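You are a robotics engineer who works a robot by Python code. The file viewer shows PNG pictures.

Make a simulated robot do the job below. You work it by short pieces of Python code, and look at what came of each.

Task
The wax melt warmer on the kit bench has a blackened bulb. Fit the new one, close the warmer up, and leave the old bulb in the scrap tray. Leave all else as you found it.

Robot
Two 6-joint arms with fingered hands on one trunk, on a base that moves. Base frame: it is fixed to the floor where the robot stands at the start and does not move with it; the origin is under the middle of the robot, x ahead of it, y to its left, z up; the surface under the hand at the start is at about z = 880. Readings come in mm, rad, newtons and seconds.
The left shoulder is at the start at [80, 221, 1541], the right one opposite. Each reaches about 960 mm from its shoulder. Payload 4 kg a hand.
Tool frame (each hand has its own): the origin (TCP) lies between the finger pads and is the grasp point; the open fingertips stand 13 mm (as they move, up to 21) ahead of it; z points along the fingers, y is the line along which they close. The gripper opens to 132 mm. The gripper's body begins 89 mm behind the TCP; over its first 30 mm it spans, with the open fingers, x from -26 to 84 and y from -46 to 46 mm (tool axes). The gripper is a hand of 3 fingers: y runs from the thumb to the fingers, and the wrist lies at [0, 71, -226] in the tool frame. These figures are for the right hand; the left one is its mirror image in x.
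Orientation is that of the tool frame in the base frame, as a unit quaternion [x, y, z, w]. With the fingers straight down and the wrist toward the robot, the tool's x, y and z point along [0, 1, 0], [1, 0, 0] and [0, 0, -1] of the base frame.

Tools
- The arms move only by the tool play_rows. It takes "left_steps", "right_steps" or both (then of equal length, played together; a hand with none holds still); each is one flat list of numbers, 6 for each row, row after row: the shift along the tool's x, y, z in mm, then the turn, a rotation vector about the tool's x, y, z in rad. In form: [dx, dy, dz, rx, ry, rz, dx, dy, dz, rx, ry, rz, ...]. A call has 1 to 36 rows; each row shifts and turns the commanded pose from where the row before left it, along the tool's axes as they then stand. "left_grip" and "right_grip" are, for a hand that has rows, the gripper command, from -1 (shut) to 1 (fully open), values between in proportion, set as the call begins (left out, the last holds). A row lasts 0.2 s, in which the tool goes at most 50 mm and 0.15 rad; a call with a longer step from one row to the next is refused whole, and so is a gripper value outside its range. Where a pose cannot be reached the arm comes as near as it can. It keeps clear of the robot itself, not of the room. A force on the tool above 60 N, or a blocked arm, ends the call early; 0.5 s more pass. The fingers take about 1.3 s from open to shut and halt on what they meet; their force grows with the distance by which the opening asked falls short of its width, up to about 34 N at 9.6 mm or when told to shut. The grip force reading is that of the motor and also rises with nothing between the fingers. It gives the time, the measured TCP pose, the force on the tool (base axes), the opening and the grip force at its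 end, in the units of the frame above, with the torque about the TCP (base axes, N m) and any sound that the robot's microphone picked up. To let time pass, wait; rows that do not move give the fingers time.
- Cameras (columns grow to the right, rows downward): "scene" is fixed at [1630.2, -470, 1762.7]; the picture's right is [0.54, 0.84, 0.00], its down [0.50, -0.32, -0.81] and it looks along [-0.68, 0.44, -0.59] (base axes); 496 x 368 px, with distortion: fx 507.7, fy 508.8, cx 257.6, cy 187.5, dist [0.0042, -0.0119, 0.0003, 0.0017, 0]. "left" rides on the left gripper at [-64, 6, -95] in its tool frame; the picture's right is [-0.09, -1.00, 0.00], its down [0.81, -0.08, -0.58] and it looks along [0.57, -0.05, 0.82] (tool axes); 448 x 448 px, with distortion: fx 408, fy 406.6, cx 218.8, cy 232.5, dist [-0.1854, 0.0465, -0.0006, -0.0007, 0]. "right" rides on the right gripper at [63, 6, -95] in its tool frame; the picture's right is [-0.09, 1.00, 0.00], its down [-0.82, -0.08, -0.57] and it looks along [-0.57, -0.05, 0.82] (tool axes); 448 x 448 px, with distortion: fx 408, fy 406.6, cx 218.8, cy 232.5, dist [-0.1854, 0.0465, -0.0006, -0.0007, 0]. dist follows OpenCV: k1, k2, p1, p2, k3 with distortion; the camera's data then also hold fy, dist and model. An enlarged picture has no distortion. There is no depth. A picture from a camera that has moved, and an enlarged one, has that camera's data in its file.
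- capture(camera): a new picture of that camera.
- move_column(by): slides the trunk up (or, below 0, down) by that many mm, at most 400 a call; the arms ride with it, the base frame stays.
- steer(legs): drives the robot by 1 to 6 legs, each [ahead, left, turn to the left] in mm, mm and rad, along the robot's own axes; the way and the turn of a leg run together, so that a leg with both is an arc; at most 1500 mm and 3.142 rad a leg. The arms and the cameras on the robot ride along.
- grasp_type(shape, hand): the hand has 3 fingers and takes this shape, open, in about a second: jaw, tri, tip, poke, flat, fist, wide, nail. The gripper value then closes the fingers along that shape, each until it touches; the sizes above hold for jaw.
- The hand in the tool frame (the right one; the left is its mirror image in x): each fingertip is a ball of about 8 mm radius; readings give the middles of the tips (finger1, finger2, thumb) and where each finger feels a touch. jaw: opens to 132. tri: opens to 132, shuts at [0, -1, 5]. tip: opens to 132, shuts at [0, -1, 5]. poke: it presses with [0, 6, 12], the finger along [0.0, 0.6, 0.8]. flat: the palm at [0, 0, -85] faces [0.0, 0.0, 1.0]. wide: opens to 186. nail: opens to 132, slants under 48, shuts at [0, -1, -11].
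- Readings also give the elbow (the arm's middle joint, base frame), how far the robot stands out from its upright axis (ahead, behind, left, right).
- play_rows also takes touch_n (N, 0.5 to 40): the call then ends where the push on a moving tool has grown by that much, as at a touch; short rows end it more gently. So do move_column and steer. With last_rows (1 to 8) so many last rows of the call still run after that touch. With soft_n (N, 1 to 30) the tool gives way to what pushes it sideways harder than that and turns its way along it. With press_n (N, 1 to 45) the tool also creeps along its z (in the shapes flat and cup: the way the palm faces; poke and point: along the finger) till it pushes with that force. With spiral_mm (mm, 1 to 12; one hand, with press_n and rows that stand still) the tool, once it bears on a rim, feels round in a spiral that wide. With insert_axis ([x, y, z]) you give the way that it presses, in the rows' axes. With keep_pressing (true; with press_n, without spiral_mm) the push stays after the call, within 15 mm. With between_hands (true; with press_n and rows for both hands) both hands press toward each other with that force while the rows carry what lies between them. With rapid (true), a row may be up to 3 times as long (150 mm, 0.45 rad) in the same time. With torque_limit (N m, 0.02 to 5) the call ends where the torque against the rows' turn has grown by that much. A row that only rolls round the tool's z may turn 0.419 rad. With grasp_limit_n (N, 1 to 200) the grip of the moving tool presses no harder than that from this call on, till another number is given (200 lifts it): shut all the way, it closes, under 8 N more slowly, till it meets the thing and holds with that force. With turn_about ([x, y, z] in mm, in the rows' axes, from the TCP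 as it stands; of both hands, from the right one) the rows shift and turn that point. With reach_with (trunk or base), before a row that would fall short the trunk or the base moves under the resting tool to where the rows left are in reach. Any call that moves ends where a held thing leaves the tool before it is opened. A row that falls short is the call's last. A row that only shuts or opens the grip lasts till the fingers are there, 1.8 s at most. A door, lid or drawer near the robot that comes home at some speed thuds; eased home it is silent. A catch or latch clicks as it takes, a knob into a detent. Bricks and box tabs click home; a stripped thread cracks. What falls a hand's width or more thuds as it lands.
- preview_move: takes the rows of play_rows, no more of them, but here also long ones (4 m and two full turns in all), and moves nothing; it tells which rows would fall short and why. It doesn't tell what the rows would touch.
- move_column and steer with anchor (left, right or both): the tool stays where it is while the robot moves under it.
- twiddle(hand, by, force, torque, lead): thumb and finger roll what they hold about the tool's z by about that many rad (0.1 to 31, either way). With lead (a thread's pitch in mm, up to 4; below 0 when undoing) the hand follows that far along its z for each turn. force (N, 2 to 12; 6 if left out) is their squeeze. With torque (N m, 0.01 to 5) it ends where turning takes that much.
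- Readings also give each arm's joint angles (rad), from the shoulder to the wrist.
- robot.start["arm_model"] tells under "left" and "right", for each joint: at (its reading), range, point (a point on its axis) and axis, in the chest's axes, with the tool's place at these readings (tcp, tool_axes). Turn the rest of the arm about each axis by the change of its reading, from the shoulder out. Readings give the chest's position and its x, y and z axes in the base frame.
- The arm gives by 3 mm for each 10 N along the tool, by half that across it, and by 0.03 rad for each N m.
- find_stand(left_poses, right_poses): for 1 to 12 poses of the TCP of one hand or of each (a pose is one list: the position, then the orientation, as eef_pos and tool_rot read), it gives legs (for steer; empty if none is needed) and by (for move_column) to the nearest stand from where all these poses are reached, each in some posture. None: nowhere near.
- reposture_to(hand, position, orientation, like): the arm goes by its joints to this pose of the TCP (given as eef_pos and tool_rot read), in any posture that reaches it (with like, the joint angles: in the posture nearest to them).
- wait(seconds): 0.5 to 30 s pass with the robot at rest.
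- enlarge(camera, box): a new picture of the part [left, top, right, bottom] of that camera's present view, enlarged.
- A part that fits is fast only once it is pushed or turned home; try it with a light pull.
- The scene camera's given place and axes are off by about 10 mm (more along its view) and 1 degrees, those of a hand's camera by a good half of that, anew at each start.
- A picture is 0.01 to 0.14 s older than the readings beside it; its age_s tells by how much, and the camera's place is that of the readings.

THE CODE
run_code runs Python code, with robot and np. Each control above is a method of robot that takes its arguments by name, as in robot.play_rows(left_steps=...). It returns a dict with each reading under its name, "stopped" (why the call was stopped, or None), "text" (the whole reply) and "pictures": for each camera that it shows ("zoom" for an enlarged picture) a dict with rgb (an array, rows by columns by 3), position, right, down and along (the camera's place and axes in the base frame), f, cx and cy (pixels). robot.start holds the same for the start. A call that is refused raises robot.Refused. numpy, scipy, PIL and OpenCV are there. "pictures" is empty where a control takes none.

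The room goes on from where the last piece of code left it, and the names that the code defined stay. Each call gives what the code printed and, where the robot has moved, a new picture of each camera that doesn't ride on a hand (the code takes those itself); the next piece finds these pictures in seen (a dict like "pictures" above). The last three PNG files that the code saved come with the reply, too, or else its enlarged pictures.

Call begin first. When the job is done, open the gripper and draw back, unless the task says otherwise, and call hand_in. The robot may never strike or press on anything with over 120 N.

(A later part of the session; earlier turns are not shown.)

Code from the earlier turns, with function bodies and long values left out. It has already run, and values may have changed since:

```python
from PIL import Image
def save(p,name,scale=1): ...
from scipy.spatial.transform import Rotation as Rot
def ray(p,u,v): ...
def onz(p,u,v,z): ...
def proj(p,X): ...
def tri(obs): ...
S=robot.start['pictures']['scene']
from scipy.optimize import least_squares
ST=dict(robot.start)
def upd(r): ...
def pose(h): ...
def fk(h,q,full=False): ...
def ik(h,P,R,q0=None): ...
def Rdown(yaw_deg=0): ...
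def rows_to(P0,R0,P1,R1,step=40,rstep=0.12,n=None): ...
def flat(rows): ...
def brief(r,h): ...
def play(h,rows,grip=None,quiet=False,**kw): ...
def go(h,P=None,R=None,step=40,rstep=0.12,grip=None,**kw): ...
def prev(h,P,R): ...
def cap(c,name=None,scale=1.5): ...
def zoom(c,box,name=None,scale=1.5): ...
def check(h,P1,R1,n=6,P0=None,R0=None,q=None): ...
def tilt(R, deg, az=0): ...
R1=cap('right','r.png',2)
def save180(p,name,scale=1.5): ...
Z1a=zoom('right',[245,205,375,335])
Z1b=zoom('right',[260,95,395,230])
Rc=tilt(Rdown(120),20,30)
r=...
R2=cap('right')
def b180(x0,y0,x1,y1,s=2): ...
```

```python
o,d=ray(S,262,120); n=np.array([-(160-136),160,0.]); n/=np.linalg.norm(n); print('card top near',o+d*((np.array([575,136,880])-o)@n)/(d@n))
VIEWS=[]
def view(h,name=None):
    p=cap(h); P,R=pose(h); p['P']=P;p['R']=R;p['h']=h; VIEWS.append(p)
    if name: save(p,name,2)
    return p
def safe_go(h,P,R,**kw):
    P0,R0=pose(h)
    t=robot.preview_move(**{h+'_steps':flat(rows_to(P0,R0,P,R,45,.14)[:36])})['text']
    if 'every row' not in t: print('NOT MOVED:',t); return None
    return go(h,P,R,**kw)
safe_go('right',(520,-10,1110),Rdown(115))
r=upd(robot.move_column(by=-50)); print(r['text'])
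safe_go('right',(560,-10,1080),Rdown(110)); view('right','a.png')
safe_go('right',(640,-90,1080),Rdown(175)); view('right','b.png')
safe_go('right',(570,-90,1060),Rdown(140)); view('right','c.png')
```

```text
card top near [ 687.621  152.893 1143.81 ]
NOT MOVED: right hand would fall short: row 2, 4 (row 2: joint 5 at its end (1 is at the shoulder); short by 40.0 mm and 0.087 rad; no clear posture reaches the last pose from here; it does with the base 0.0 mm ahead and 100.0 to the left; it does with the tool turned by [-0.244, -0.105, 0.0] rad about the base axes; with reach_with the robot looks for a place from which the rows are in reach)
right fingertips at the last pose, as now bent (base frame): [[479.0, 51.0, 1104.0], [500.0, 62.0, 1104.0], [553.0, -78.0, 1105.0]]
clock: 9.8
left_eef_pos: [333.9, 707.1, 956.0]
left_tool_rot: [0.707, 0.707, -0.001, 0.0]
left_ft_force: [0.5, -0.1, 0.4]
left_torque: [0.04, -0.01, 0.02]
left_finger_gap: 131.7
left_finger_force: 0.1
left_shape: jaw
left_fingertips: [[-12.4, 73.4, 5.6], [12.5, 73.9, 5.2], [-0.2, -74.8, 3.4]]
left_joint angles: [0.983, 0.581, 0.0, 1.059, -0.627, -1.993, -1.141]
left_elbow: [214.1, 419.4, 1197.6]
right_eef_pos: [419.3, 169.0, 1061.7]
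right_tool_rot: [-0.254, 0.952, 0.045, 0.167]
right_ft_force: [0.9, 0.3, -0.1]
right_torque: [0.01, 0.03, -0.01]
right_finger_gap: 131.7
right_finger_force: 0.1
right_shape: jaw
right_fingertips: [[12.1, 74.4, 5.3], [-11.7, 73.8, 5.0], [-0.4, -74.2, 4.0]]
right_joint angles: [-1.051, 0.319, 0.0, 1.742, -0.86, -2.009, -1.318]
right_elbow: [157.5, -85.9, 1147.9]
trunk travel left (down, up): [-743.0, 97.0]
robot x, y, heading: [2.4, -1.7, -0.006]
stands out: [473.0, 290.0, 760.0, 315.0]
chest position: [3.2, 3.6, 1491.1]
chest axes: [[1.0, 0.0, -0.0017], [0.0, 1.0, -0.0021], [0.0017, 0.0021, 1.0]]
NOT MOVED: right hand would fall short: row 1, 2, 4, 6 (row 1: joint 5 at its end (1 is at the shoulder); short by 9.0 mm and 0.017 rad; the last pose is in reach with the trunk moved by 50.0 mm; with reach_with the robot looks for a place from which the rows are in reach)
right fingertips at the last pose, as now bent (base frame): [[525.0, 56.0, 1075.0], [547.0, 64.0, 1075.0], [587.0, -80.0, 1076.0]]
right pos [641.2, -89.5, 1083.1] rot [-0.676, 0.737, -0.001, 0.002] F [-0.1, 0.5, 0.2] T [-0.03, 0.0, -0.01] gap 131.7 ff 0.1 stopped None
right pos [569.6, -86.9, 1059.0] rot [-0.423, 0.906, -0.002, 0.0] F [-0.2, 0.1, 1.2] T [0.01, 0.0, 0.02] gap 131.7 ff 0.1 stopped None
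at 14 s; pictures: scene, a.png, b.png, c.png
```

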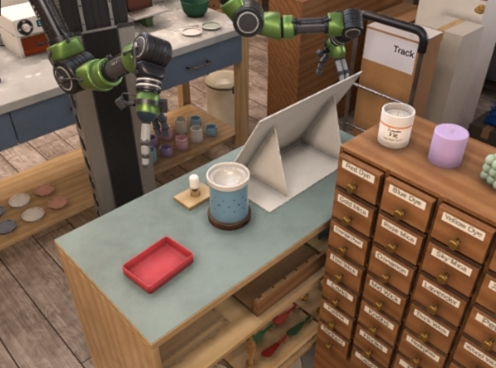

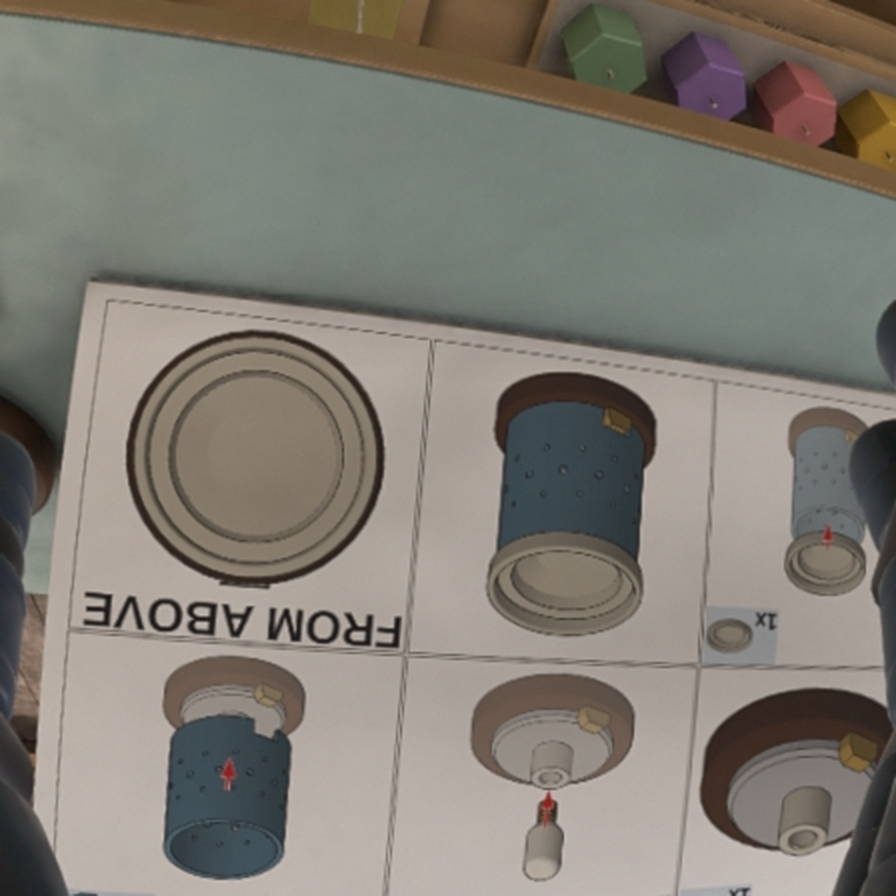

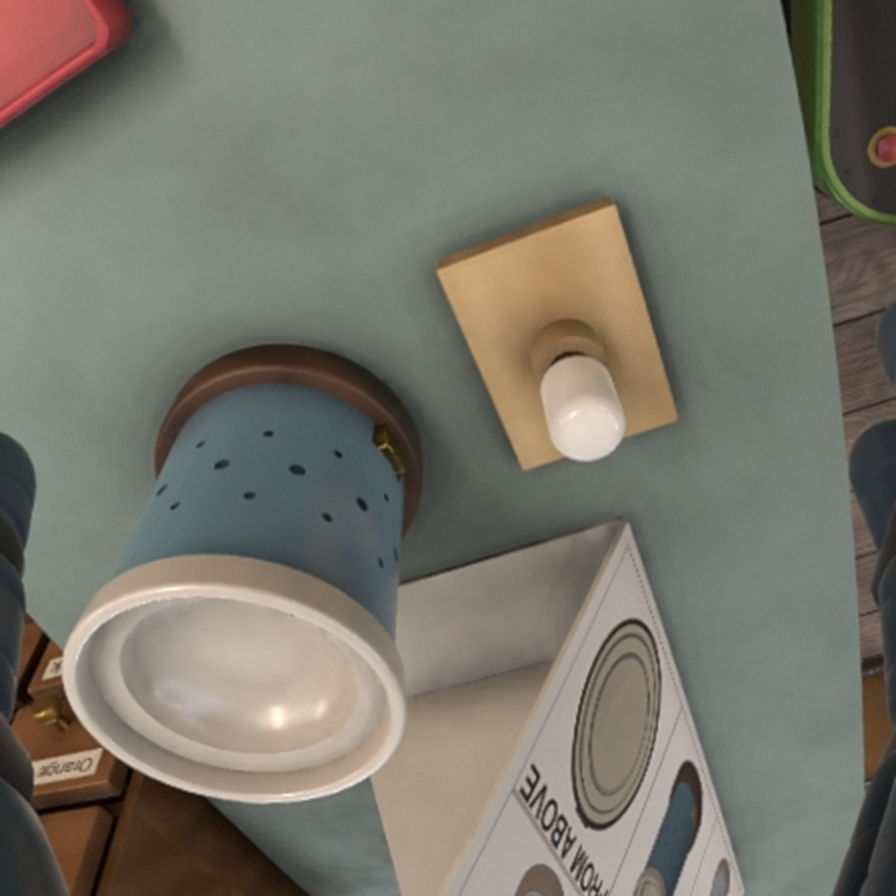

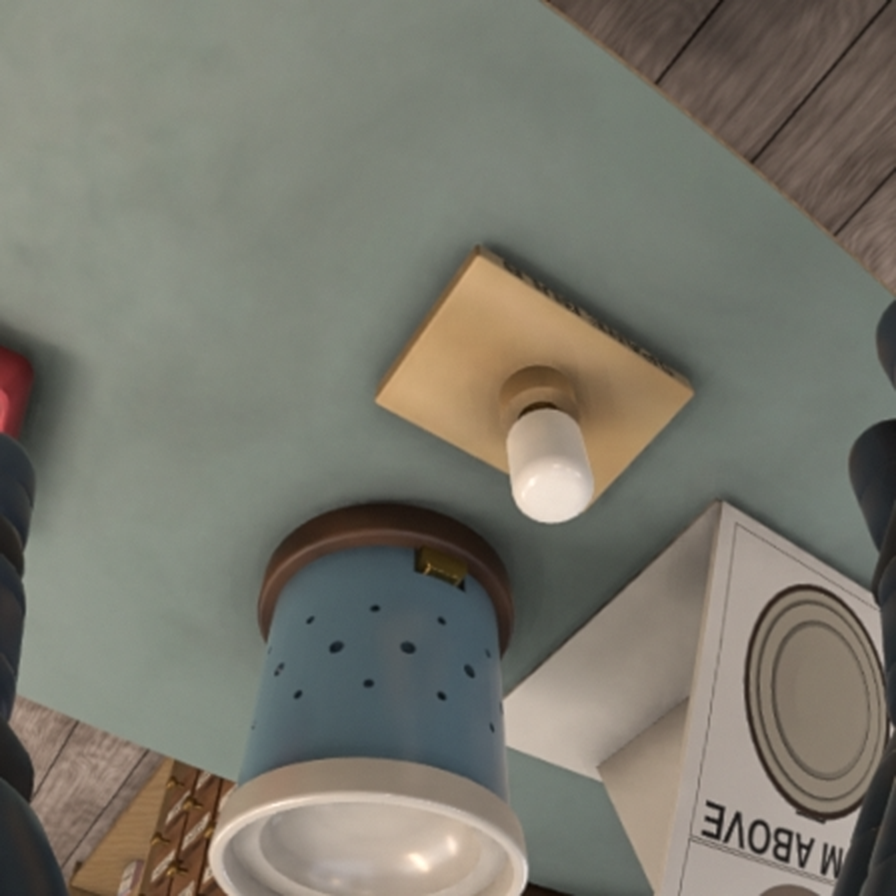

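```python
def safe_go(h,P,R=None,**kw):
    P0,R0=pose(h)
    if R is None: R=R0
    t=robot.preview_move(**{h+'_steps':flat(rows_to(P0,R0,P,R,45,.14)[:36])})['text']
    if 'every row' not in t: raise RuntimeError('NOT MOVED: '+t)
    r=go(h,P,R,**kw)
    if r['stopped'] and 'touch_n' not in kw: raise RuntimeError('stopped '+str(r['stopped']))
    return r
def dark(p,u,v,w=4):
    g=p['rgb'].astype(float).mean(2)
    for _ in range(2):
        x0,y0=int(round(u)),int(round(v)); s=g[y0-w:y0+w+1,x0-w:x0+w+1]
        m=np.clip(np.percentile(s,60)-s-6,0,None); yy,xx=np.mgrid[y0-w:y0+w+1,x0-w:x0+w+1]
        u,v=(m*xx).sum()/m.sum(),(m*yy).sum()/m.sum()
    return u,v
def s2(u,v,s=2): return (u+.5)/s-.5,(v+.5)/s-.5
V=[R1,VIEWS[1],VIEWS[2]]
holes={'L0':[(628,557),(362,504),(408,648)],'L-1':[(572,576),(297,469),(336,647)],'L1':[(684,559),None,(469,671)],
'l-.5':[(591,537),(338,454),(375,608)],'l.5':[(648,529),(386,497),(441,621)],'u-.5':[(605,593),(327,517),(368,683)],'u.5':[(666,584),(381,563),(441,695)],'l-1.5':[(545,565),(268,434),(310,620)],'u-1.5':[(554,621),(249,495),(298,694)]}
corn={'A':[(563,232),(614,205),(480,253)],'B':[(781,266),(677,418),(693,393)],'C':[(734,402),(525,468),None],'D':[(532,376),(438,269),(377,401)]}
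OBS={}
for k,l in holes.items(): OBS[k]=[(V[i],)+dark(V[i],*s2(*uv)) for i,uv in enumerate(l) if uv]
for k,l in corn.items(): OBS[k]=[(V[i],)+s2(*uv) for i,uv in enumerate(l) if uv]
for k,o in OBS.items(): print(k,*tri(o))
```

```text
L0 [685.678  11.393 956.738] [0.8, 1.4, 0.9]
L-1 [703.548  -6.829 956.874] [1.0, 1.6, 0.9]
L1 [680.079  36.221 954.934] [0.5, 0.5]
l-.5 [693.535   1.255 938.654] [0.9, 1.5, 1.0]
l.5 [680.948  23.349 938.491] [0.7, 1.4, 1.0]
u-.5 [693.271   0.985 974.799] [0.9, 1.5, 1.0]
u.5 [680.682  23.011 974.719] [0.9, 1.5, 1.0]
l-1.5 [715.558 -11.671 938.697] [0.9, 1.6, 1.0]
u-1.5 [715.378 -11.67  974.603] [1.0, 1.6, 1.0]
A [583.263 -55.885 891.174] [1.2, 1.5, 0.9]
B [562.998  39.064 891.651] [1.1, 1.1, 0.0]
C [629.035  52.511 894.007] [0.4, 0.4]
D [649.801 -41.697 891.615] [0.8, 0.9, 0.7]
at 14 s; pictures: none, as the robot has not moved
```

```python
PTS={k:tri(o)[0] for k,o in OBS.items()}
safe_go('right',(640,-110,1020),Rdown(150)); v3=view('right','a.png')
safe_go('right',(700,-130,1030),Rdown(185)); v4=view('right','b.png')
safe_go('right',(610,-70,1020),Rdown(120)); 
safe_go('right',(600,-40,1020),Rdown(90)); v5=view('right','c.png')
print(ST['right_joint angles'])
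```

```text
right pos [638.4, -113.1, 1019.1] rot [-0.499, 0.867, 0.002, -0.002] F [0.0, 0.5, 0.2] T [0.01, 0.0, -0.01] gap 131.7 ff 0.1 stopped None
Traceback (most recent call last):
  File "code13", line 4, in <module>
    safe_go('right',(700,-130,1030),Rdown(185)); v4=view('right','b.png')
    ~~~~~~~^^^^^^^^^^^^^^^^^^^^^^^^^^^^^^^^^^^^
  File "code12", line 6, in safe_go
    if 'every row' not in t: raise RuntimeError('NOT MOVED: '+t)
                             ^^^^^^^^^^^^^^^^^^^^^^^^^^^^^^^^^^^
RuntimeError: NOT MOVED: right hand would fall short: row 5 (row 5: joint 6 at its end (1 is at the shoulder); short by 5.0 mm and 0.052 rad; no clear posture reaches the last pose from here; it does with the base 0.0 mm ahead and 100.0 to the left; it does with the tool turned by [-0.175, -0.192, 0.0] rad about the base axes; with reach_with the robot looks for a place from which the rows are in reach)
right fingertips at the last pose, as now bent (base frame): [[629.0, -148.0, 1024.0], [627.0, -124.0, 1024.0], [776.0, -123.0, 1026.0]]
at 15 s; pictures: scene, a.png
```

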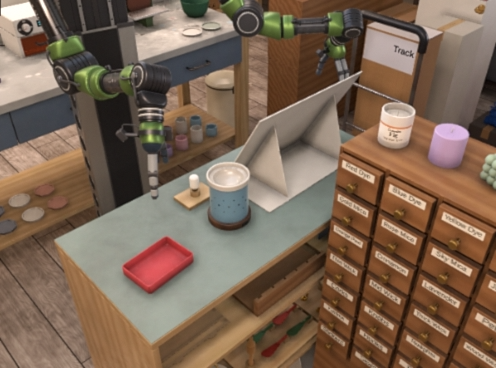

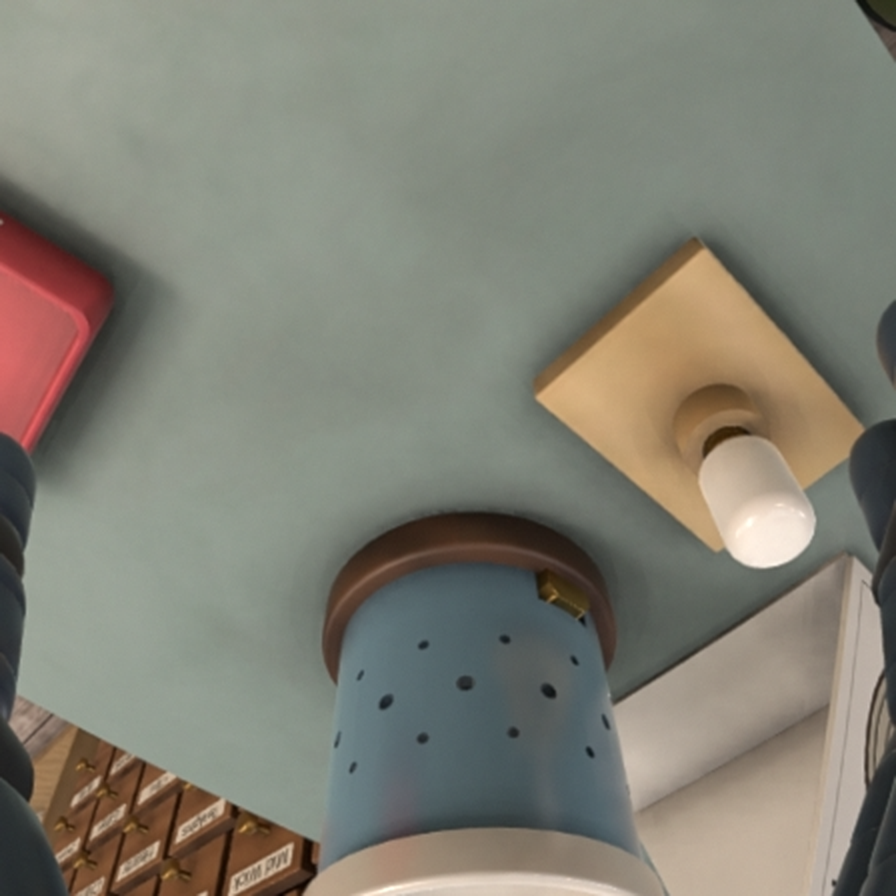

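```python
safe_go('right',(710,-90,1070),Rdown(170)); v4=view('right','a.png')
safe_go('right',(600,-70,1040),tilt(Rdown(130),18,40)); v5=view('right','b.png')
safe_go('right',(630,-20,1070),tilt(Rdown(95),-8,0)); v6=view('right','c.png')
print(ST['right_joint angles'])
```

```text
right pos [711.1, -89.8, 1067.8] rot [-0.644, 0.765, 0.001, -0.001] F [0.0, 0.4, 0.5] T [-0.03, 0.01, 0.0] gap 131.7 ff 0.0 stopped None
right pos [601.4, -69.1, 1042.1] rot [-0.337, 0.928, 0.051, 0.149] F [0.3, -0.2, 0.2] T [-0.02, 0.0, 0.0] gap 131.7 ff 0.1 stopped None
Traceback (most recent call last):
  File "code14", line 4, in <module>
    safe_go('right',(630,-20,1070),tilt(Rdown(95),-8,0)); v6=view('right','c.png')
    ~~~~~~~^^^^^^^^^^^^^^^^^^^^^^^^^^^^^^^^^^^^^^^^^^^^^
  File "code12", line 6, in safe_go
    if 'every row' not in t: raise RuntimeError('NOT MOVED: '+t)
                             ^^^^^^^^^^^^^^^^^^^^^^^^^^^^^^^^^^^
RuntimeError: NOT MOVED: right hand would fall short: row 6 (row 6: joint 5 at its end (1 is at the shoulder); short by 11.0 mm and 0.14 rad; the last pose is in reach with the trunk moved by 50.0 mm; with reach_with the robot looks for a place from which the rows are in reach)
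right fingertips at the last pose, as now bent (base frame): [[610.0, 52.0, 1067.0], [634.0, 54.0, 1064.0], [635.0, -95.0, 1064.0]]
at 18 s; pictures: scene, a.png, b.png
```

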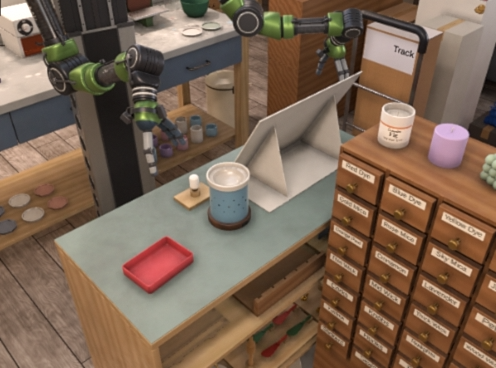

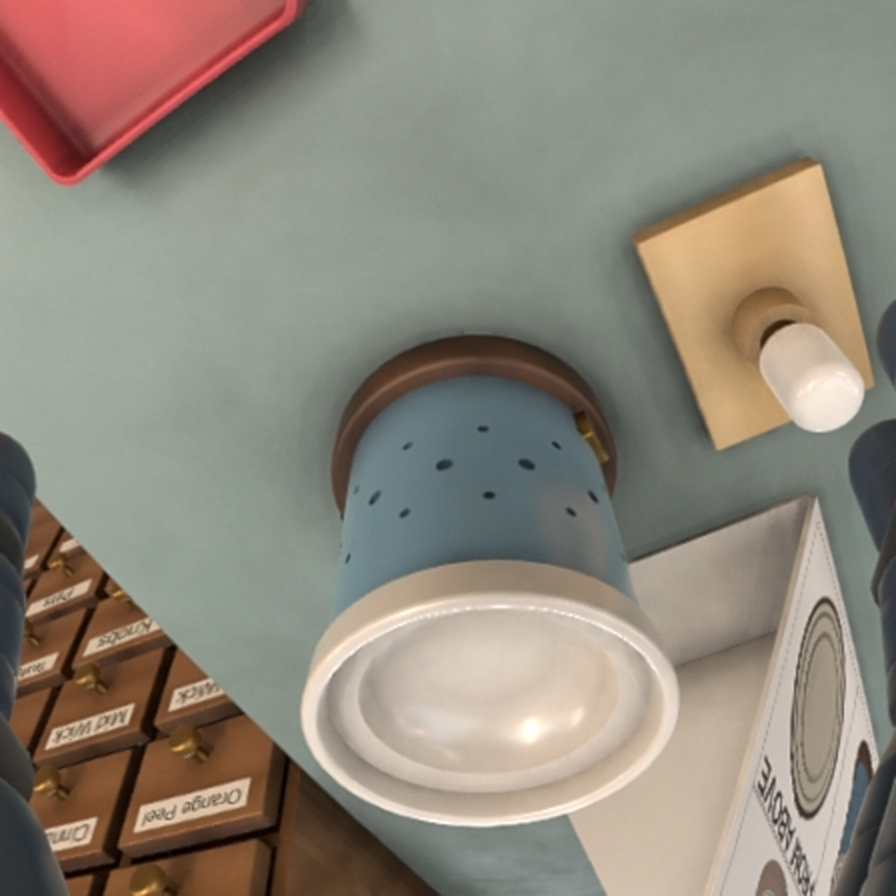

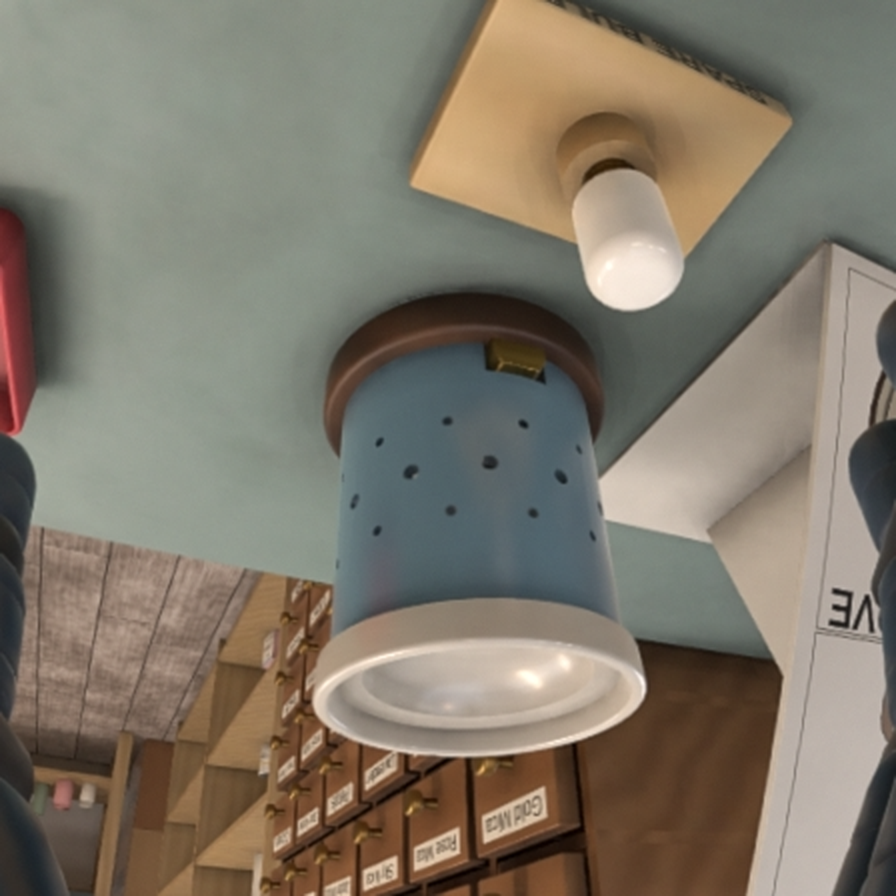

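```python
V=[R1,VIEWS[1],VIEWS[2],v3,v4,v5]
more={3:{'L0':(548,691),'L-1':(465,683),'l-.5':(504,638),'l.5':(574,660),'u-.5':(514,732),'u.5':(590,752),'l-1.5':(423,644),'u-1.5':(423,738),'A':(700,248),'D':(536,396)},
4:{'L0':(593,497),'L-1':(526,464),'l-.5':(556,445),'u-.5':(571,511),'l-1.5':(483,428),'u-1.5':(489,495),'A':(821,166),'D':(635,241),'C':(718,449)},
5:{'L0':(490,462),'L-1':(411,471),'L1':(561,477),'l-.5':(447,421),'l.5':(523,424),'u-.5':(451,510),'u.5':(533,513),'l-1.5':(379,442),'u-1.5':(377,531),'B':(792,123),'D':(412,186)}}
for i,dd in more.items():
    for k,uv in dd.items():
        OBS[k].append((V[i],)+(s2(*uv) if k in 'ABCD' else dark(V[i],*s2(*uv))))
def corr(p,c):
    M=np.array([p['right'],p['down'],p['along']]).T
    U,_,Vt=np.linalg.svd(M); M=U@Vt
    M2=M@Rot.from_rotvec(c[3:6]).as_matrix()
    q=dict(p); q['position']=np.array(p['position'])+M@c[:3]; q['right'],q['down'],q['along']=M2.T
    return q
keys=list(OBS); vid={id(v):i for i,v in enumerate(V)}
def res(x):
    c=x[:6]; dv=x[6:6+6*len(V)].reshape(-1,6); X=x[6+6*len(V):].reshape(-1,3)
    cv=[corr(v,c+dv[i]) for i,v in enumerate(V)]; out=[]
    for j,k in enumerate(keys):
        for p,u,v in OBS[k]: out+=list((proj(cv[vid[id(p)]],X[j])[0]-(u,v))/(0.8 if k in 'ABCD' else .25))
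    return np.r_[out,c[:3]/4,c[3:]/.008,(dv[:,:3]/.3).ravel(),(dv[:,3:]/.001).ravel()]
s=least_squares(res,np.r_[np.zeros(6+6*len(V)),np.ravel([PTS[k] for k in keys])],x_scale='jac')
CAL={'right':s.x[:6]}; print(s.x[:6]*[1,1,1,1e3,1e3,1e3],2*s.cost,len(s.fun)-len(s.x)); cov=np.linalg.inv(s.jac.T@s.jac); print(np.sqrt(np.diag(cov))[:6]*[1,1,1,1e3,1e3,1e3], np.sqrt(np.diag(cov))[-3:])
dv=s.x[6:6+6*len(V)].reshape(-1,6); print(dv*[1,1,1,1e3,1e3,1e3])
X=dict(zip(keys,s.x[6+6*len(V):].reshape(-1,3)))
for k in keys: print(k,X[k])
H=np.array([X[k] for k in keys if k not in 'ABCD'])
f=least_squares(lambda c:np.hypot(H[:,0]-c[0],H[:,1]-c[1])-c[2],[729,33,50]); print(f.x,f.fun)
VC=[corr(v,CAL['right']+dv[i]) for i,v in enumerate(V)]
```

```text
[ 1.643 -2.354 -6.355 -7.768 -2.593  3.31 ] 56.58249905959339 95
[1.258 1.576 1.431 2.967 3.446 3.561] [0.779 0.72  2.246]
[[-0.154 -0.127  0.018  0.522 -0.716  0.098]
 [-0.03  -0.186  0.101  0.322 -0.068  0.238]
 [-0.051  0.398  0.108 -1.331 -0.095 -0.495]
 [-0.287 -0.136 -0.152  0.515 -0.723  0.802]
 [ 0.067  0.004  0.047 -0.138  0.147 -0.204]
 [ 0.463  0.034 -0.157 -0.011  1.415 -0.387]]
L0 [685.284  11.698 958.518]
L-1 [703.456  -6.915 958.608]
L1 [678.224  35.996 959.143]
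l-.5 [693.216   1.269 940.309]
l.5 [680.502  23.795 940.218]
u-.5 [693.167   1.258 976.36 ]
u.5 [680.479  23.837 976.259]
l-1.5 [715.5   -11.925 940.412]
u-1.5 [715.489 -11.866 976.436]
A [581.415 -56.24  892.141]
B [561.123  39.238 894.475]
C [628.154  54.229 893.704]
D [649.124 -42.066 892.192]
[729.844  37.379  51.394] [ 0.037  0.164  0.244  0.041 -0.216  0.083 -0.206 -0.047 -0.1  ]
at 18 s; pictures: none, as the robot has not moved
```

```python
from PIL import ImageDraw
from scipy.ndimage import map_coordinates, gaussian_filter
def circ(c,r,z,n=180):
    a=np.linspace(0,2*np.pi,n); return np.c_[c[0]+r*np.cos(a),c[1]+r*np.sin(a),np.full(n,z)]
def cdist(p,pts,c,r,z):
    q=proj(p,circ(c,r,z,360)); out=[]
    for uv in pts:
        a=q[:-1];b=q[1:];t=np.clip(((uv-a)*(b-a)).sum(1)/((b-a)**2).sum(1),0,1); cl=a+t[:,None]*(b-a); d=np.linalg.norm(cl-uv,axis=1); i=d.argmin()
        out.append(d[i]*np.sign((cl[i]-q.mean(0))@(uv-cl[i])))
    return out
def fitcirc(obs,x0,fix={}):
    def full(x):
        x=x.copy()
        for k,v in fix.items(): x[k]=v
        return x
    def f(x):
        x=full(x); return np.concatenate([cdist(p,np.array(pts,float),x[:2],x[2],x[3]) for p,pts in obs])
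    s=least_squares(f,np.array(x0,float),diff_step=1e-5); return full(s.x),np.sqrt(np.mean(s.fun**2))
def snap(p,pts,c,r,z,w=2.0):
    g=gaussian_filter(p['rgb'].astype(float),(.6,.6,0)); q=proj(p,circ(c,r,z,720)); out=[]
    for uv in pts:
        uv=np.array(uv,float); i=min(np.linalg.norm(q-uv,axis=1).argmin(),718); t=q[i+1]-q[i]; n=np.array([t[1],-t[0]])/np.linalg.norm(t)
        ss=np.arange(-w,w+.01,.1); P=uv+ss[:,None]*n
        def at(P): return np.stack([map_coordinates(g[...,k],[P[:,1],P[:,0]],order=3,mode='nearest') for k in range(3)],1)
        gr=np.linalg.norm(at(P+.5*n)-at(P-.5*n),axis=1); out.append(P[gr.argmax()])
    return out
def S2(l,s=2): return [s2(u,v,s) for u,v in l]
def overlay(p,curves,name,scale=2,rot=False):
    im=Image.fromarray(p['rgb'].astype(np.uint8)); im=im.resize((int(im.width*scale),int(im.height*scale)),Image.LANCZOS); d=ImageDraw.Draw(im)
    for c in curves:
        q=(proj(p,c)+.5)*scale-.5
        for u,v in q: d.ellipse([u-.7,v-.7,u+.7,v+.7],fill=(255,0,0))
    if rot: im=im.rotate(180)
    im.save(name)
top=[(VC[4],S2([(303,730),(330,775),(400,813),(490,826),(580,808),(650,763),(678,715)])),(VC[0],S2([(528,765),(570,805),(640,816),(720,797),(775,753),(788,720)])),(VC[1],S2([(63,685),(100,740),(180,788),(270,803),(360,783),(405,725)])),(VC[5],S2([(316,712),(380,745),(470,756),(560,745),(635,712)]))]
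x,e=fitcirc(top,[730,37,56,1020]); top=[(p,snap(p,pts,x[:2],x[2],x[3])) for p,pts in top]; xt,e=fitcirc(top,x); print('dish top',xt,e)
bot=[(VC[4],S2([(350,603),(420,570),(490,560),(570,572),(630,603)])),(VC[0],S2([(560,678),(610,648),(680,636),(740,649)])),(VC[1],S2([(130,570),(220,555),(300,572),(370,615)])),(VC[5],S2([(350,632),(420,605),(490,598),(560,603),(615,622)])),(VC[2],S2([(260,778),(370,758),(480,785)]))]
x,e=fitcirc(bot,[730,37,56,1005]); bot=[(p,snap(p,pts,x[:2],x[2],x[3])) for p,pts in bot]; xb,e=fitcirc(bot,x); print('dish bottom',xb,e)
bas=[(VC[4],S2([(355,392),(400,353),(475,335),(550,353),(595,395)])),(VC[0],S2([(520,487),(560,459),(620,447),(680,469)])),(VC[1],S2([(180,395),(230,354),(290,344),(350,362),(400,402)])),(VC[5],S2([(350,336),(400,304),(470,293),(540,308),(585,342)])),(VC[3],S2([(350,562),(400,526),(470,513),(540,527),(595,570)]))]
x,e=fitcirc(bas,[730,37,60,880]); bas=[(p,snap(p,pts,x[:2],x[2],x[3])) for p,pts in bas]; xs,e=fitcirc(bas,x); print('base',xs,e)
print('bulb top sphere',tri([(VC[0],)+s2(689,386),(VC[1],)+s2(588,425),(VC[2],)+s2(552,483),(VC[3],)+s2(768,523),(VC[4],)+s2(827,396),(VC[5],)+s2(633,262)]))
print('tray',[onz(VC[4],*s2(*uv),902) for uv in [(65,183),(300,20)]],[onz(VC[0],*s2(*uv),902) for uv in [(272,617),(268,470),(30,602),(15,460)]])
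print('card',tri([(VC[1],)+s2(625,521),(VC[2],)+s2(722,502),(VC[4],)+s2(814,497),(VC[5],)+s2(830,243)]))
for i,n in ((4,'a.png'),(5,'b.png')): overlay(VC[i],[circ(x[:2],x[2],x[3]) for x in (xt,xb,xs)],n)
```

```text
dish top [ 728.719   36.197   54.316 1023.342] 0.2864820726175731
dish bottom [ 728.702   36.157   53.77  1009.305] 0.13554551843881538
base [728.963  36.354  57.615 885.387] 0.13147558987611652
bulb top sphere (array([604.371,  -1.467, 949.545]), [0.8, 0.3, 0.5, 0.7, 1.1, 0.9])
tray [array([ 830.006, -121.321,  902.   ]), array([ 736.53 , -144.659,  902.   ])] [array([ 833.064, -120.107,  902.   ]), array([ 733.975, -143.936,  902.   ]), array([ 872.387, -255.625,  902.   ]), array([ 770.69 , -266.842,  902.   ])]
card (array([584.741,  97.779, 887.403]), [0.3, 0.4, 0.5, 0.7])
at 18 s; pictures: a.png, b.png
```

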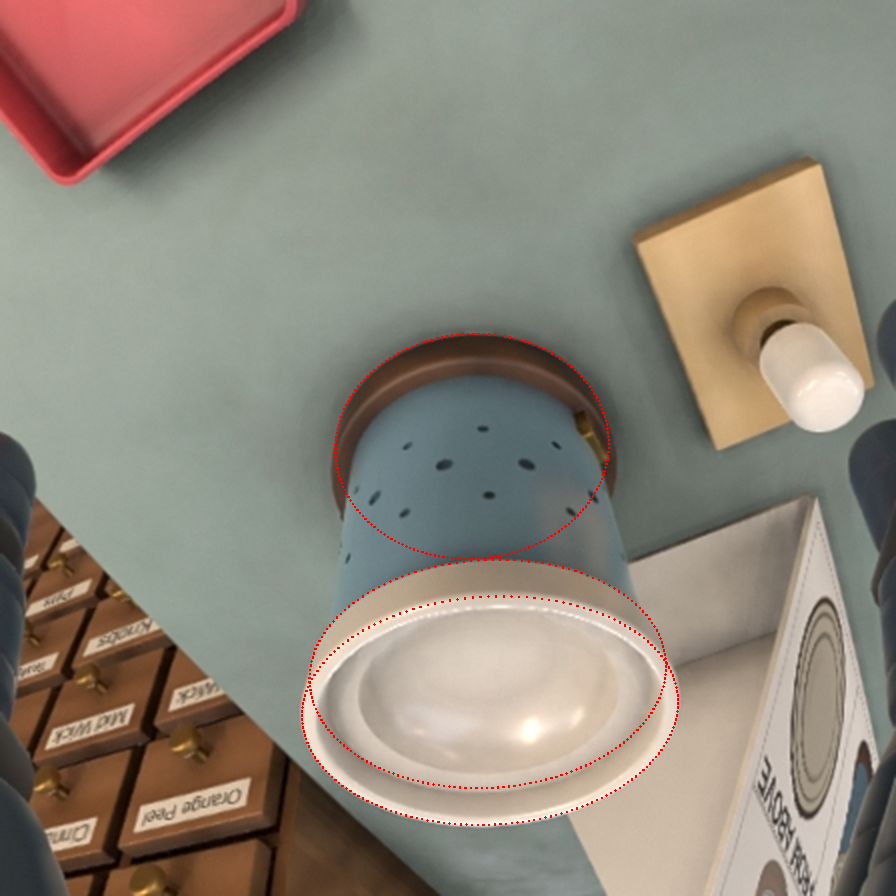

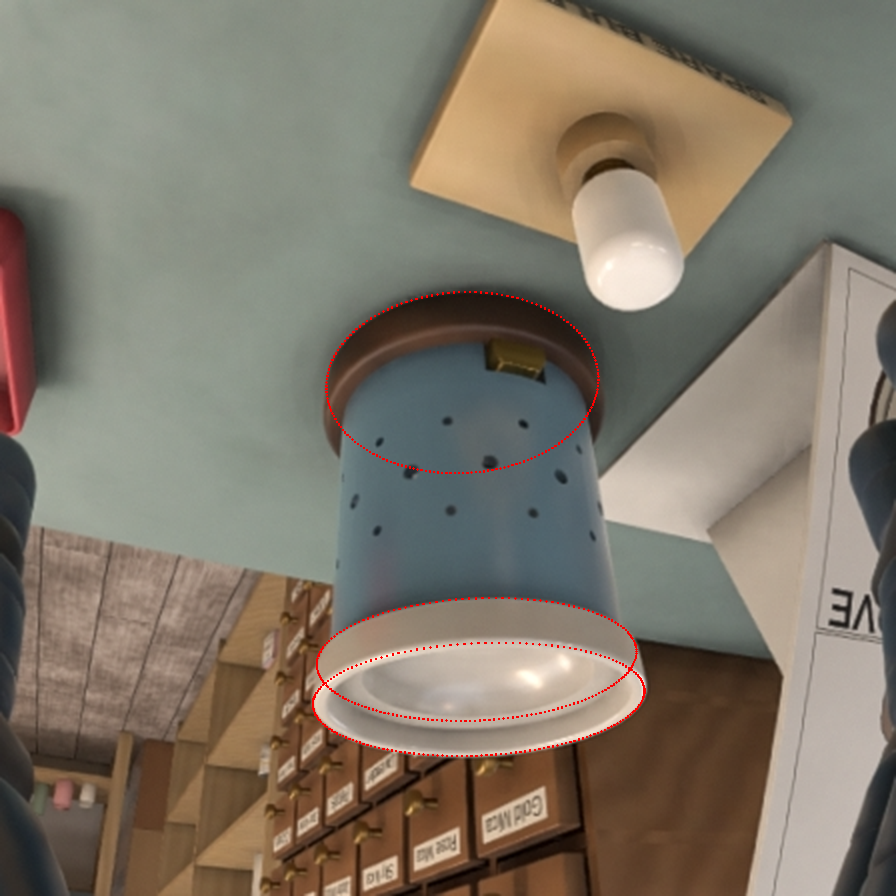

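```python
WC=np.array([728.7,36.2])
print('front edge',[onz(VC[0],*s2(*uv),884) for uv in [(380,2),(896,108)]],[onz(VC[1],*s2(*uv),884) for uv in [(780,0),(860,600)]])
r0=corr(robot.capture(camera='right')['pictures']['right'],CAL['right'])
safe_go('right',(680,-50,1075),Rdown(160))
for g in (0.8,0.65,0.5,1):
    r=play('right',[np.zeros(6)],g,quiet=True); print(g,r['right_finger_gap'],r['right_fingertips'])
safe_go('right',(*WC,1070),Rdown(165)); print(ST['right_joint angles'])
p=view('right','a.png')
zoom('scene',[170,70,330,230],'b.png')
```

```text
front edge [array([ 522.535, -155.206,  884.   ]), array([481.421,  54.948, 884.   ])] [array([ 515.985, -118.803,  884.   ]), array([457.382, 182.056, 884.   ])]
right pos [679.2, -50.5, 1073.3] rot [-0.575, 0.818, 0.003, -0.001] F [0.3, -0.1, 0.3] T [-0.01, -0.04, -0.02] gap 131.7 ff 0.1 stopped None
0.8 119.7 [[12.1, 64.8, 6.1], [-12.0, 64.9, 5.6], [-0.2, -65.8, 6.2]]
0.65 109.6 [[12.2, 62.7, 5.2], [-12.0, 62.8, 4.9], [0.3, -63.0, 4.1]]
0.5 99.7 [[11.6, 56.3, 5.1], [-11.7, 57.0, 5.8], [0.2, -58.4, 3.8]]
1 132.0 [[12.4, 73.8, 6.4], [-11.5, 73.7, 6.5], [-0.3, -74.5, 3.5]]
right pos [728.6, 35.5, 1069.1] rot [-0.606, 0.795, 0.002, -0.001] F [0.5, 0.6, 0.4] T [-0.03, 0.0, 0.03] gap 132.0 ff 0.0 stopped None
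[-0.442, 0.801, 0.0, 0.993, -0.454, -1.26, -2.41]
at 26 s; pictures: scene, a.png, b.png
```

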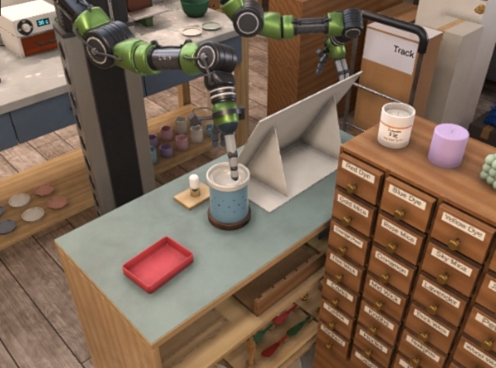

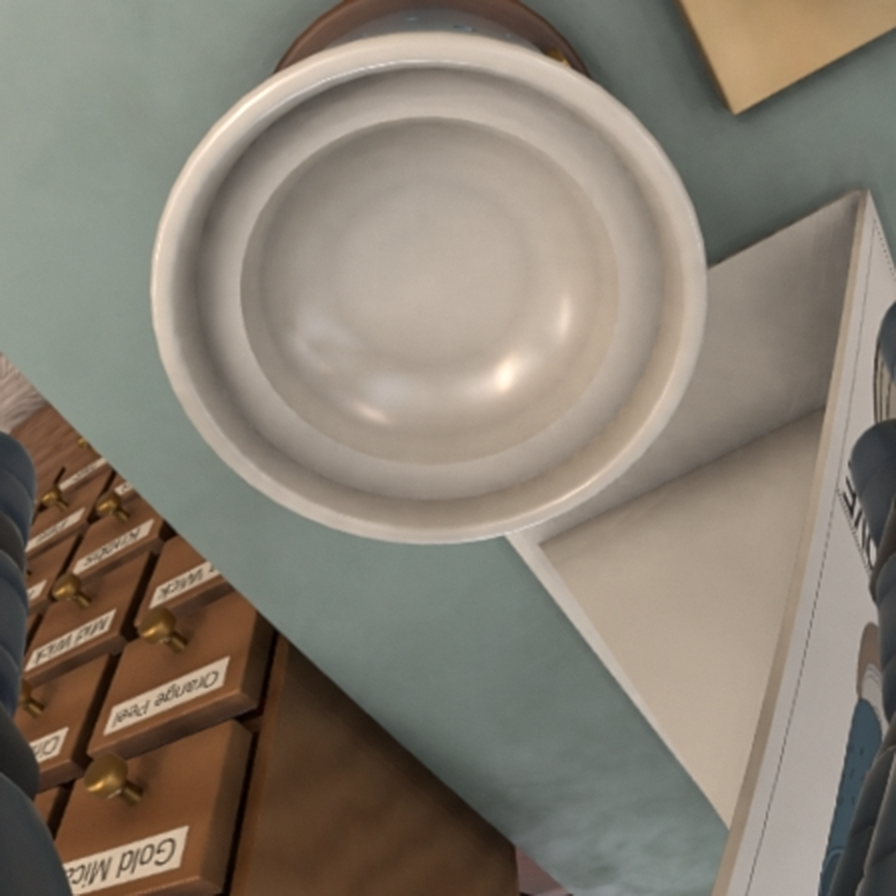

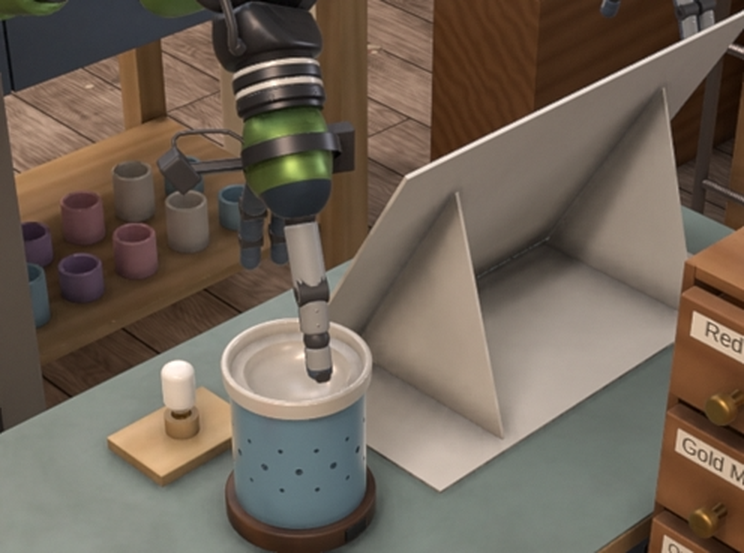

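```python
pc=corr(p,CAL['right'])
pts=S2([(152,285),(200,430),(310,517),(430,543),(560,511),(660,430),(707,290),(655,140),(230,108)])
pts=snap(pc,pts,WC,54.3,1023.3); print(fitcirc([(pc,pts[:7])],[*WC,54.3,1023.3],{2:54.3}), fitcirc([(pc,pts[:7])],[*WC,54.3,1023.3],{3:1023.3}))
def plane(p,a,b):
    o,d1=ray(p,*s2(*a)); _,d2=ray(p,*s2(*b)); n=np.cross(d1,d2); n/=np.linalg.norm(n); return n,n@o
pl=[plane(pc,(860,195),(716,880)),plane(VC[1],(622,522),(440,890)),plane(VC[5],(828,245),(752,880)),plane(VC[2],(720,505),(668,880))]
for zz in (884,1000,1100,1140):
    A=np.array([n[:2] for n,c in pl]); b=np.array([c-n[2]*zz for n,c in pl]); print(zz,np.linalg.lstsq(A,b,rcond=None)[0])
print(onz(pc,*s2(505,537),884))
```

```text
(array([ 727.438,   36.184,   54.3  , 1023.382]), np.float64(0.12736318585606363)) (array([ 727.453,   36.222,   54.331, 1023.3  ]), np.float64(0.12736318579714895))
884 [583.482  96.665]
1000 [650.019 114.197]
1100 [707.379 129.31 ]
1140 [730.322 135.355]
[757.931 208.516 884.   ]
at 26 s; pictures: none, as the robot has not moved
```

```python
WC=np.array([728.0,36.2])
r=safe_go('right',(*WC,1020.5),Rdown(165),step=10,touch_n=4)
print(r['text'])
```

```text
right pos [727.9, 36.5, 1022.5] rot [-0.61, 0.792, -0.002, -0.001] F [-0.7, -0.5, -0.4] T [-0.03, 0.02, -0.01] gap 132.0 ff 0.0 stopped None
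clock: 28.1
left_eef_pos: [334.9, 706.6, 956.3]
left_tool_rot: [0.707, 0.707, -0.001, 0.0]
left_ft_force: [-0.4, 0.2, 0.8]
left_torque: [0.01, 0.02, -0.01]
left_finger_gap: 131.7
left_finger_force: 0.0
left_shape: jaw
left_fingertips: [[-12.4, 73.4, 5.6], [12.5, 73.9, 5.2], [-0.2, -74.8, 3.4]]
left_joint angles: [0.984, 0.579, 0.0, 1.063, -0.627, -1.993, -1.143]
left_elbow: [207.3, 418.6, 1195.6]
right_eef_pos: [727.9, 36.5, 1022.5]
right_tool_rot: [-0.61, 0.792, -0.002, -0.001]
right_ft_force: [-0.7, -0.5, -0.4]
right_torque: [-0.03, 0.02, -0.01]
right_finger_gap: 132.0
right_finger_force: 0.0
right_shape: jaw
right_fingertips: [[12.4, 73.8, 6.4], [-11.5, 73.7, 6.5], [-0.3, -74.5, 3.5]]
right_joint angles: [-0.445, 0.789, 0.0, 0.88, -0.48, -1.141, -2.354]
right_elbow: [343.9, -96.3, 1253.9]
right joints allow a turn about the tool's z of: [0.524, -0.524]
trunk travel left (down, up): [-743.0, 97.0]
robot x, y, heading: [2.4, -1.7, -0.006]
stands out: [813.0, 290.0, 760.0, 313.0]
chest position: [3.8, 3.1, 1491.8]
chest axes: [[1.0, 0.0, -0.0029], [0.0, 1.0, -0.0021], [0.0029, 0.0021, 1.0]]
at 28 s; pictures: scene
```

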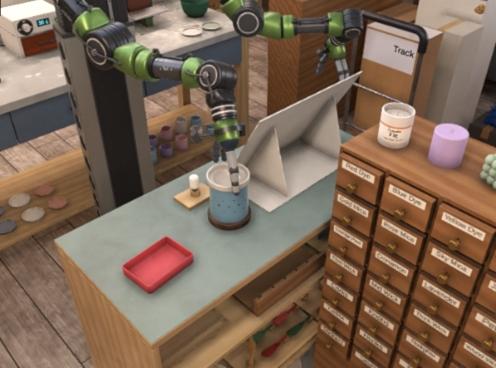

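```python
assert not r['stopped']
r=play('right',[np.zeros(6)],-1,grasp_limit_n=12); print(r['text'])
zoom('scene',[190,130,280,235],'b.png'); p=view('right','a.png')
```

```text
right pos [728.4, 36.3, 1022.1] rot [-0.61, 0.792, -0.003, -0.001] F [1.6, 0.1, 0.8] T [-0.01, -0.06, 0.0] gap 101.3 ff 12.0 stopped None
   right_touch [[10.0, 51.8, 4.4], [-10.4, 52.3, 5.2], [-1.0, -53.8, 1.8]]
clock: 30.2
left_eef_pos: [335.1, 706.5, 956.3]
left_tool_rot: [0.707, 0.707, -0.001, 0.0]
left_ft_force: [-0.6, -0.1, -0.2]
left_mean force: [-0.07, 0.08, 0.13]
left_torque: [-0.03, -0.01, -0.01]
left_finger_gap: 131.7
left_finger_force: 0.1
left_shape: jaw
left_fingertips: [[-12.4, 73.4, 5.6], [12.5, 73.9, 5.2], [-0.2, -74.8, 3.4]]
left_joint angles: [0.984, 0.579, 0.0, 1.063, -0.627, -1.993, -1.145]
left_elbow: [207.3, 418.6, 1195.6]
right_eef_pos: [728.4, 36.3, 1022.1]
right_tool_rot: [-0.61, 0.792, -0.003, -0.001]
right_ft_force: [1.6, 0.1, 0.8]
right_mean force: [0.19, -0.27, -0.02]
right_torque: [-0.01, -0.06, 0.0]
right_finger_gap: 101.3
right_finger_force: 12.0
right_shape: jaw
right_fingertips: [[11.6, 58.1, 4.2], [-11.4, 57.3, 5.1], [0.9, -60.3, 3.7]]
right_touch: [[10.0, 51.8, 4.4], [-10.4, 52.3, 5.2], [-1.0, -53.8, 1.8]]
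right_joint angles: [-0.445, 0.789, 0.0, 0.88, -0.482, -1.141, -2.354]
right_elbow: [343.9, -96.3, 1253.9]
right joints allow a turn about the tool's z of: [0.524, -0.524]
trunk travel left (down, up): [-743.0, 97.0]
robot x, y, heading: [2.4, -1.7, -0.006]
stands out: [805.0, 290.0, 760.0, 313.0]
chest position: [5.2, 3.3, 1490.8]
chest axes: [[1.0, 0.0, -0.0032], [0.0, 1.0, -0.002], [0.0032, 0.002, 1.0]]
at 30 s; pictures: scene, b.png, a.png
```

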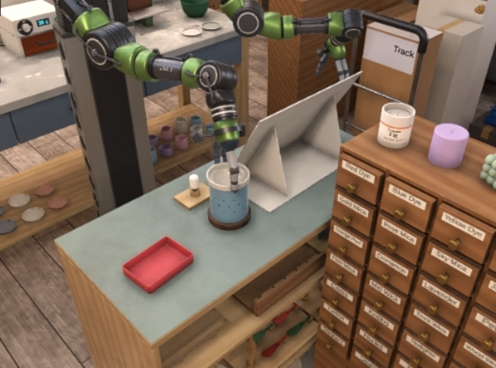

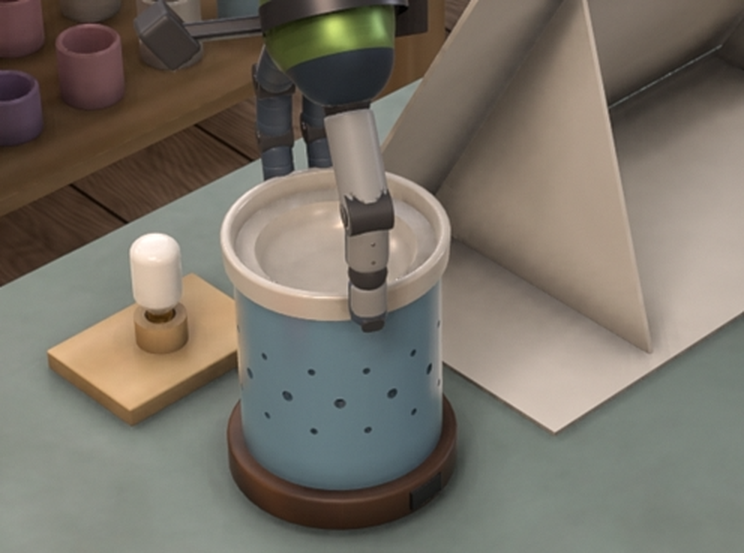

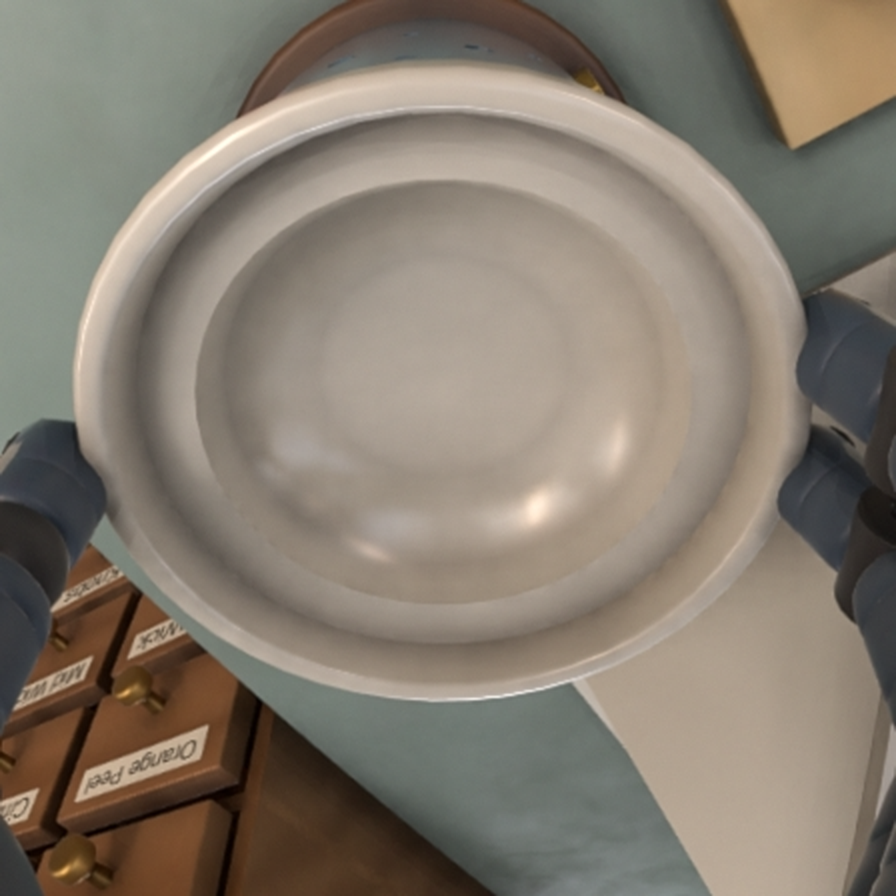

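```python
DISH_P,DISH_R=pose('right'); dish_ref=p
def w(h='right',s=0.6):
    r=upd(robot.wait(seconds=s)); print('pos',r[h+'_eef_pos'],'meanF',r.get(h+'_mean force',r[h+'_ft_force']),'T',r[h+'_torque'],'gap',r[h+'_finger_gap'],'ff',r[h+'_finger_force'],'touch',r.get(h+'_touch')); return r
r=safe_go('right',DISH_P+[0,0,10],DISH_R,step=3); w()
r=safe_go('right',DISH_P+[0,0,55],DISH_R,step=8); w()
zoom('scene',[190,120,280,235],'b.png'); p=view('right','a.png')
```

```text
right pos [727.8, 36.7, 1030.9] rot [-0.61, 0.792, -0.003, -0.001] F [0.0, 0.3, -1.7] T [-0.03, 0.07, 0.01] gap 101.3 ff 12.0 stopped None
   right_touch [[9.6, 52.1, 4.4], [-10.0, 51.5, 4.8], [-0.5, -54.0, 2.0]]
pos [727.8, 36.7, 1030.9] meanF [0.33, 0.03, -1.17] T [0.01, 0.0, -0.02] gap 101.3 ff 12.3 touch [[10.0, 52.9, 5.0], [-9.6, 53.3, 4.7], [-0.5, -53.8, 1.7]]
right pos [728.9, 35.6, 1076.3] rot [-0.61, 0.792, -0.003, -0.001] F [1.0, 0.5, -1.0] T [-0.01, -0.03, -0.02] gap 101.3 ff 11.9 stopped None
   right_touch [[10.1, 51.6, 4.4], [-10.3, 52.7, 5.1], [-1.1, -53.5, 1.7]]
pos [728.9, 35.6, 1076.6] meanF [0.38, 0.22, -1.29] T [0.0, -0.05, 0.0] gap 101.3 ff 12.3 touch [[10.3, 52.5, 5.1], [-9.5, 53.2, 4.9], [-1.4, -53.4, 1.4]]
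at 34 s; pictures: scene, b.png, a.png
```

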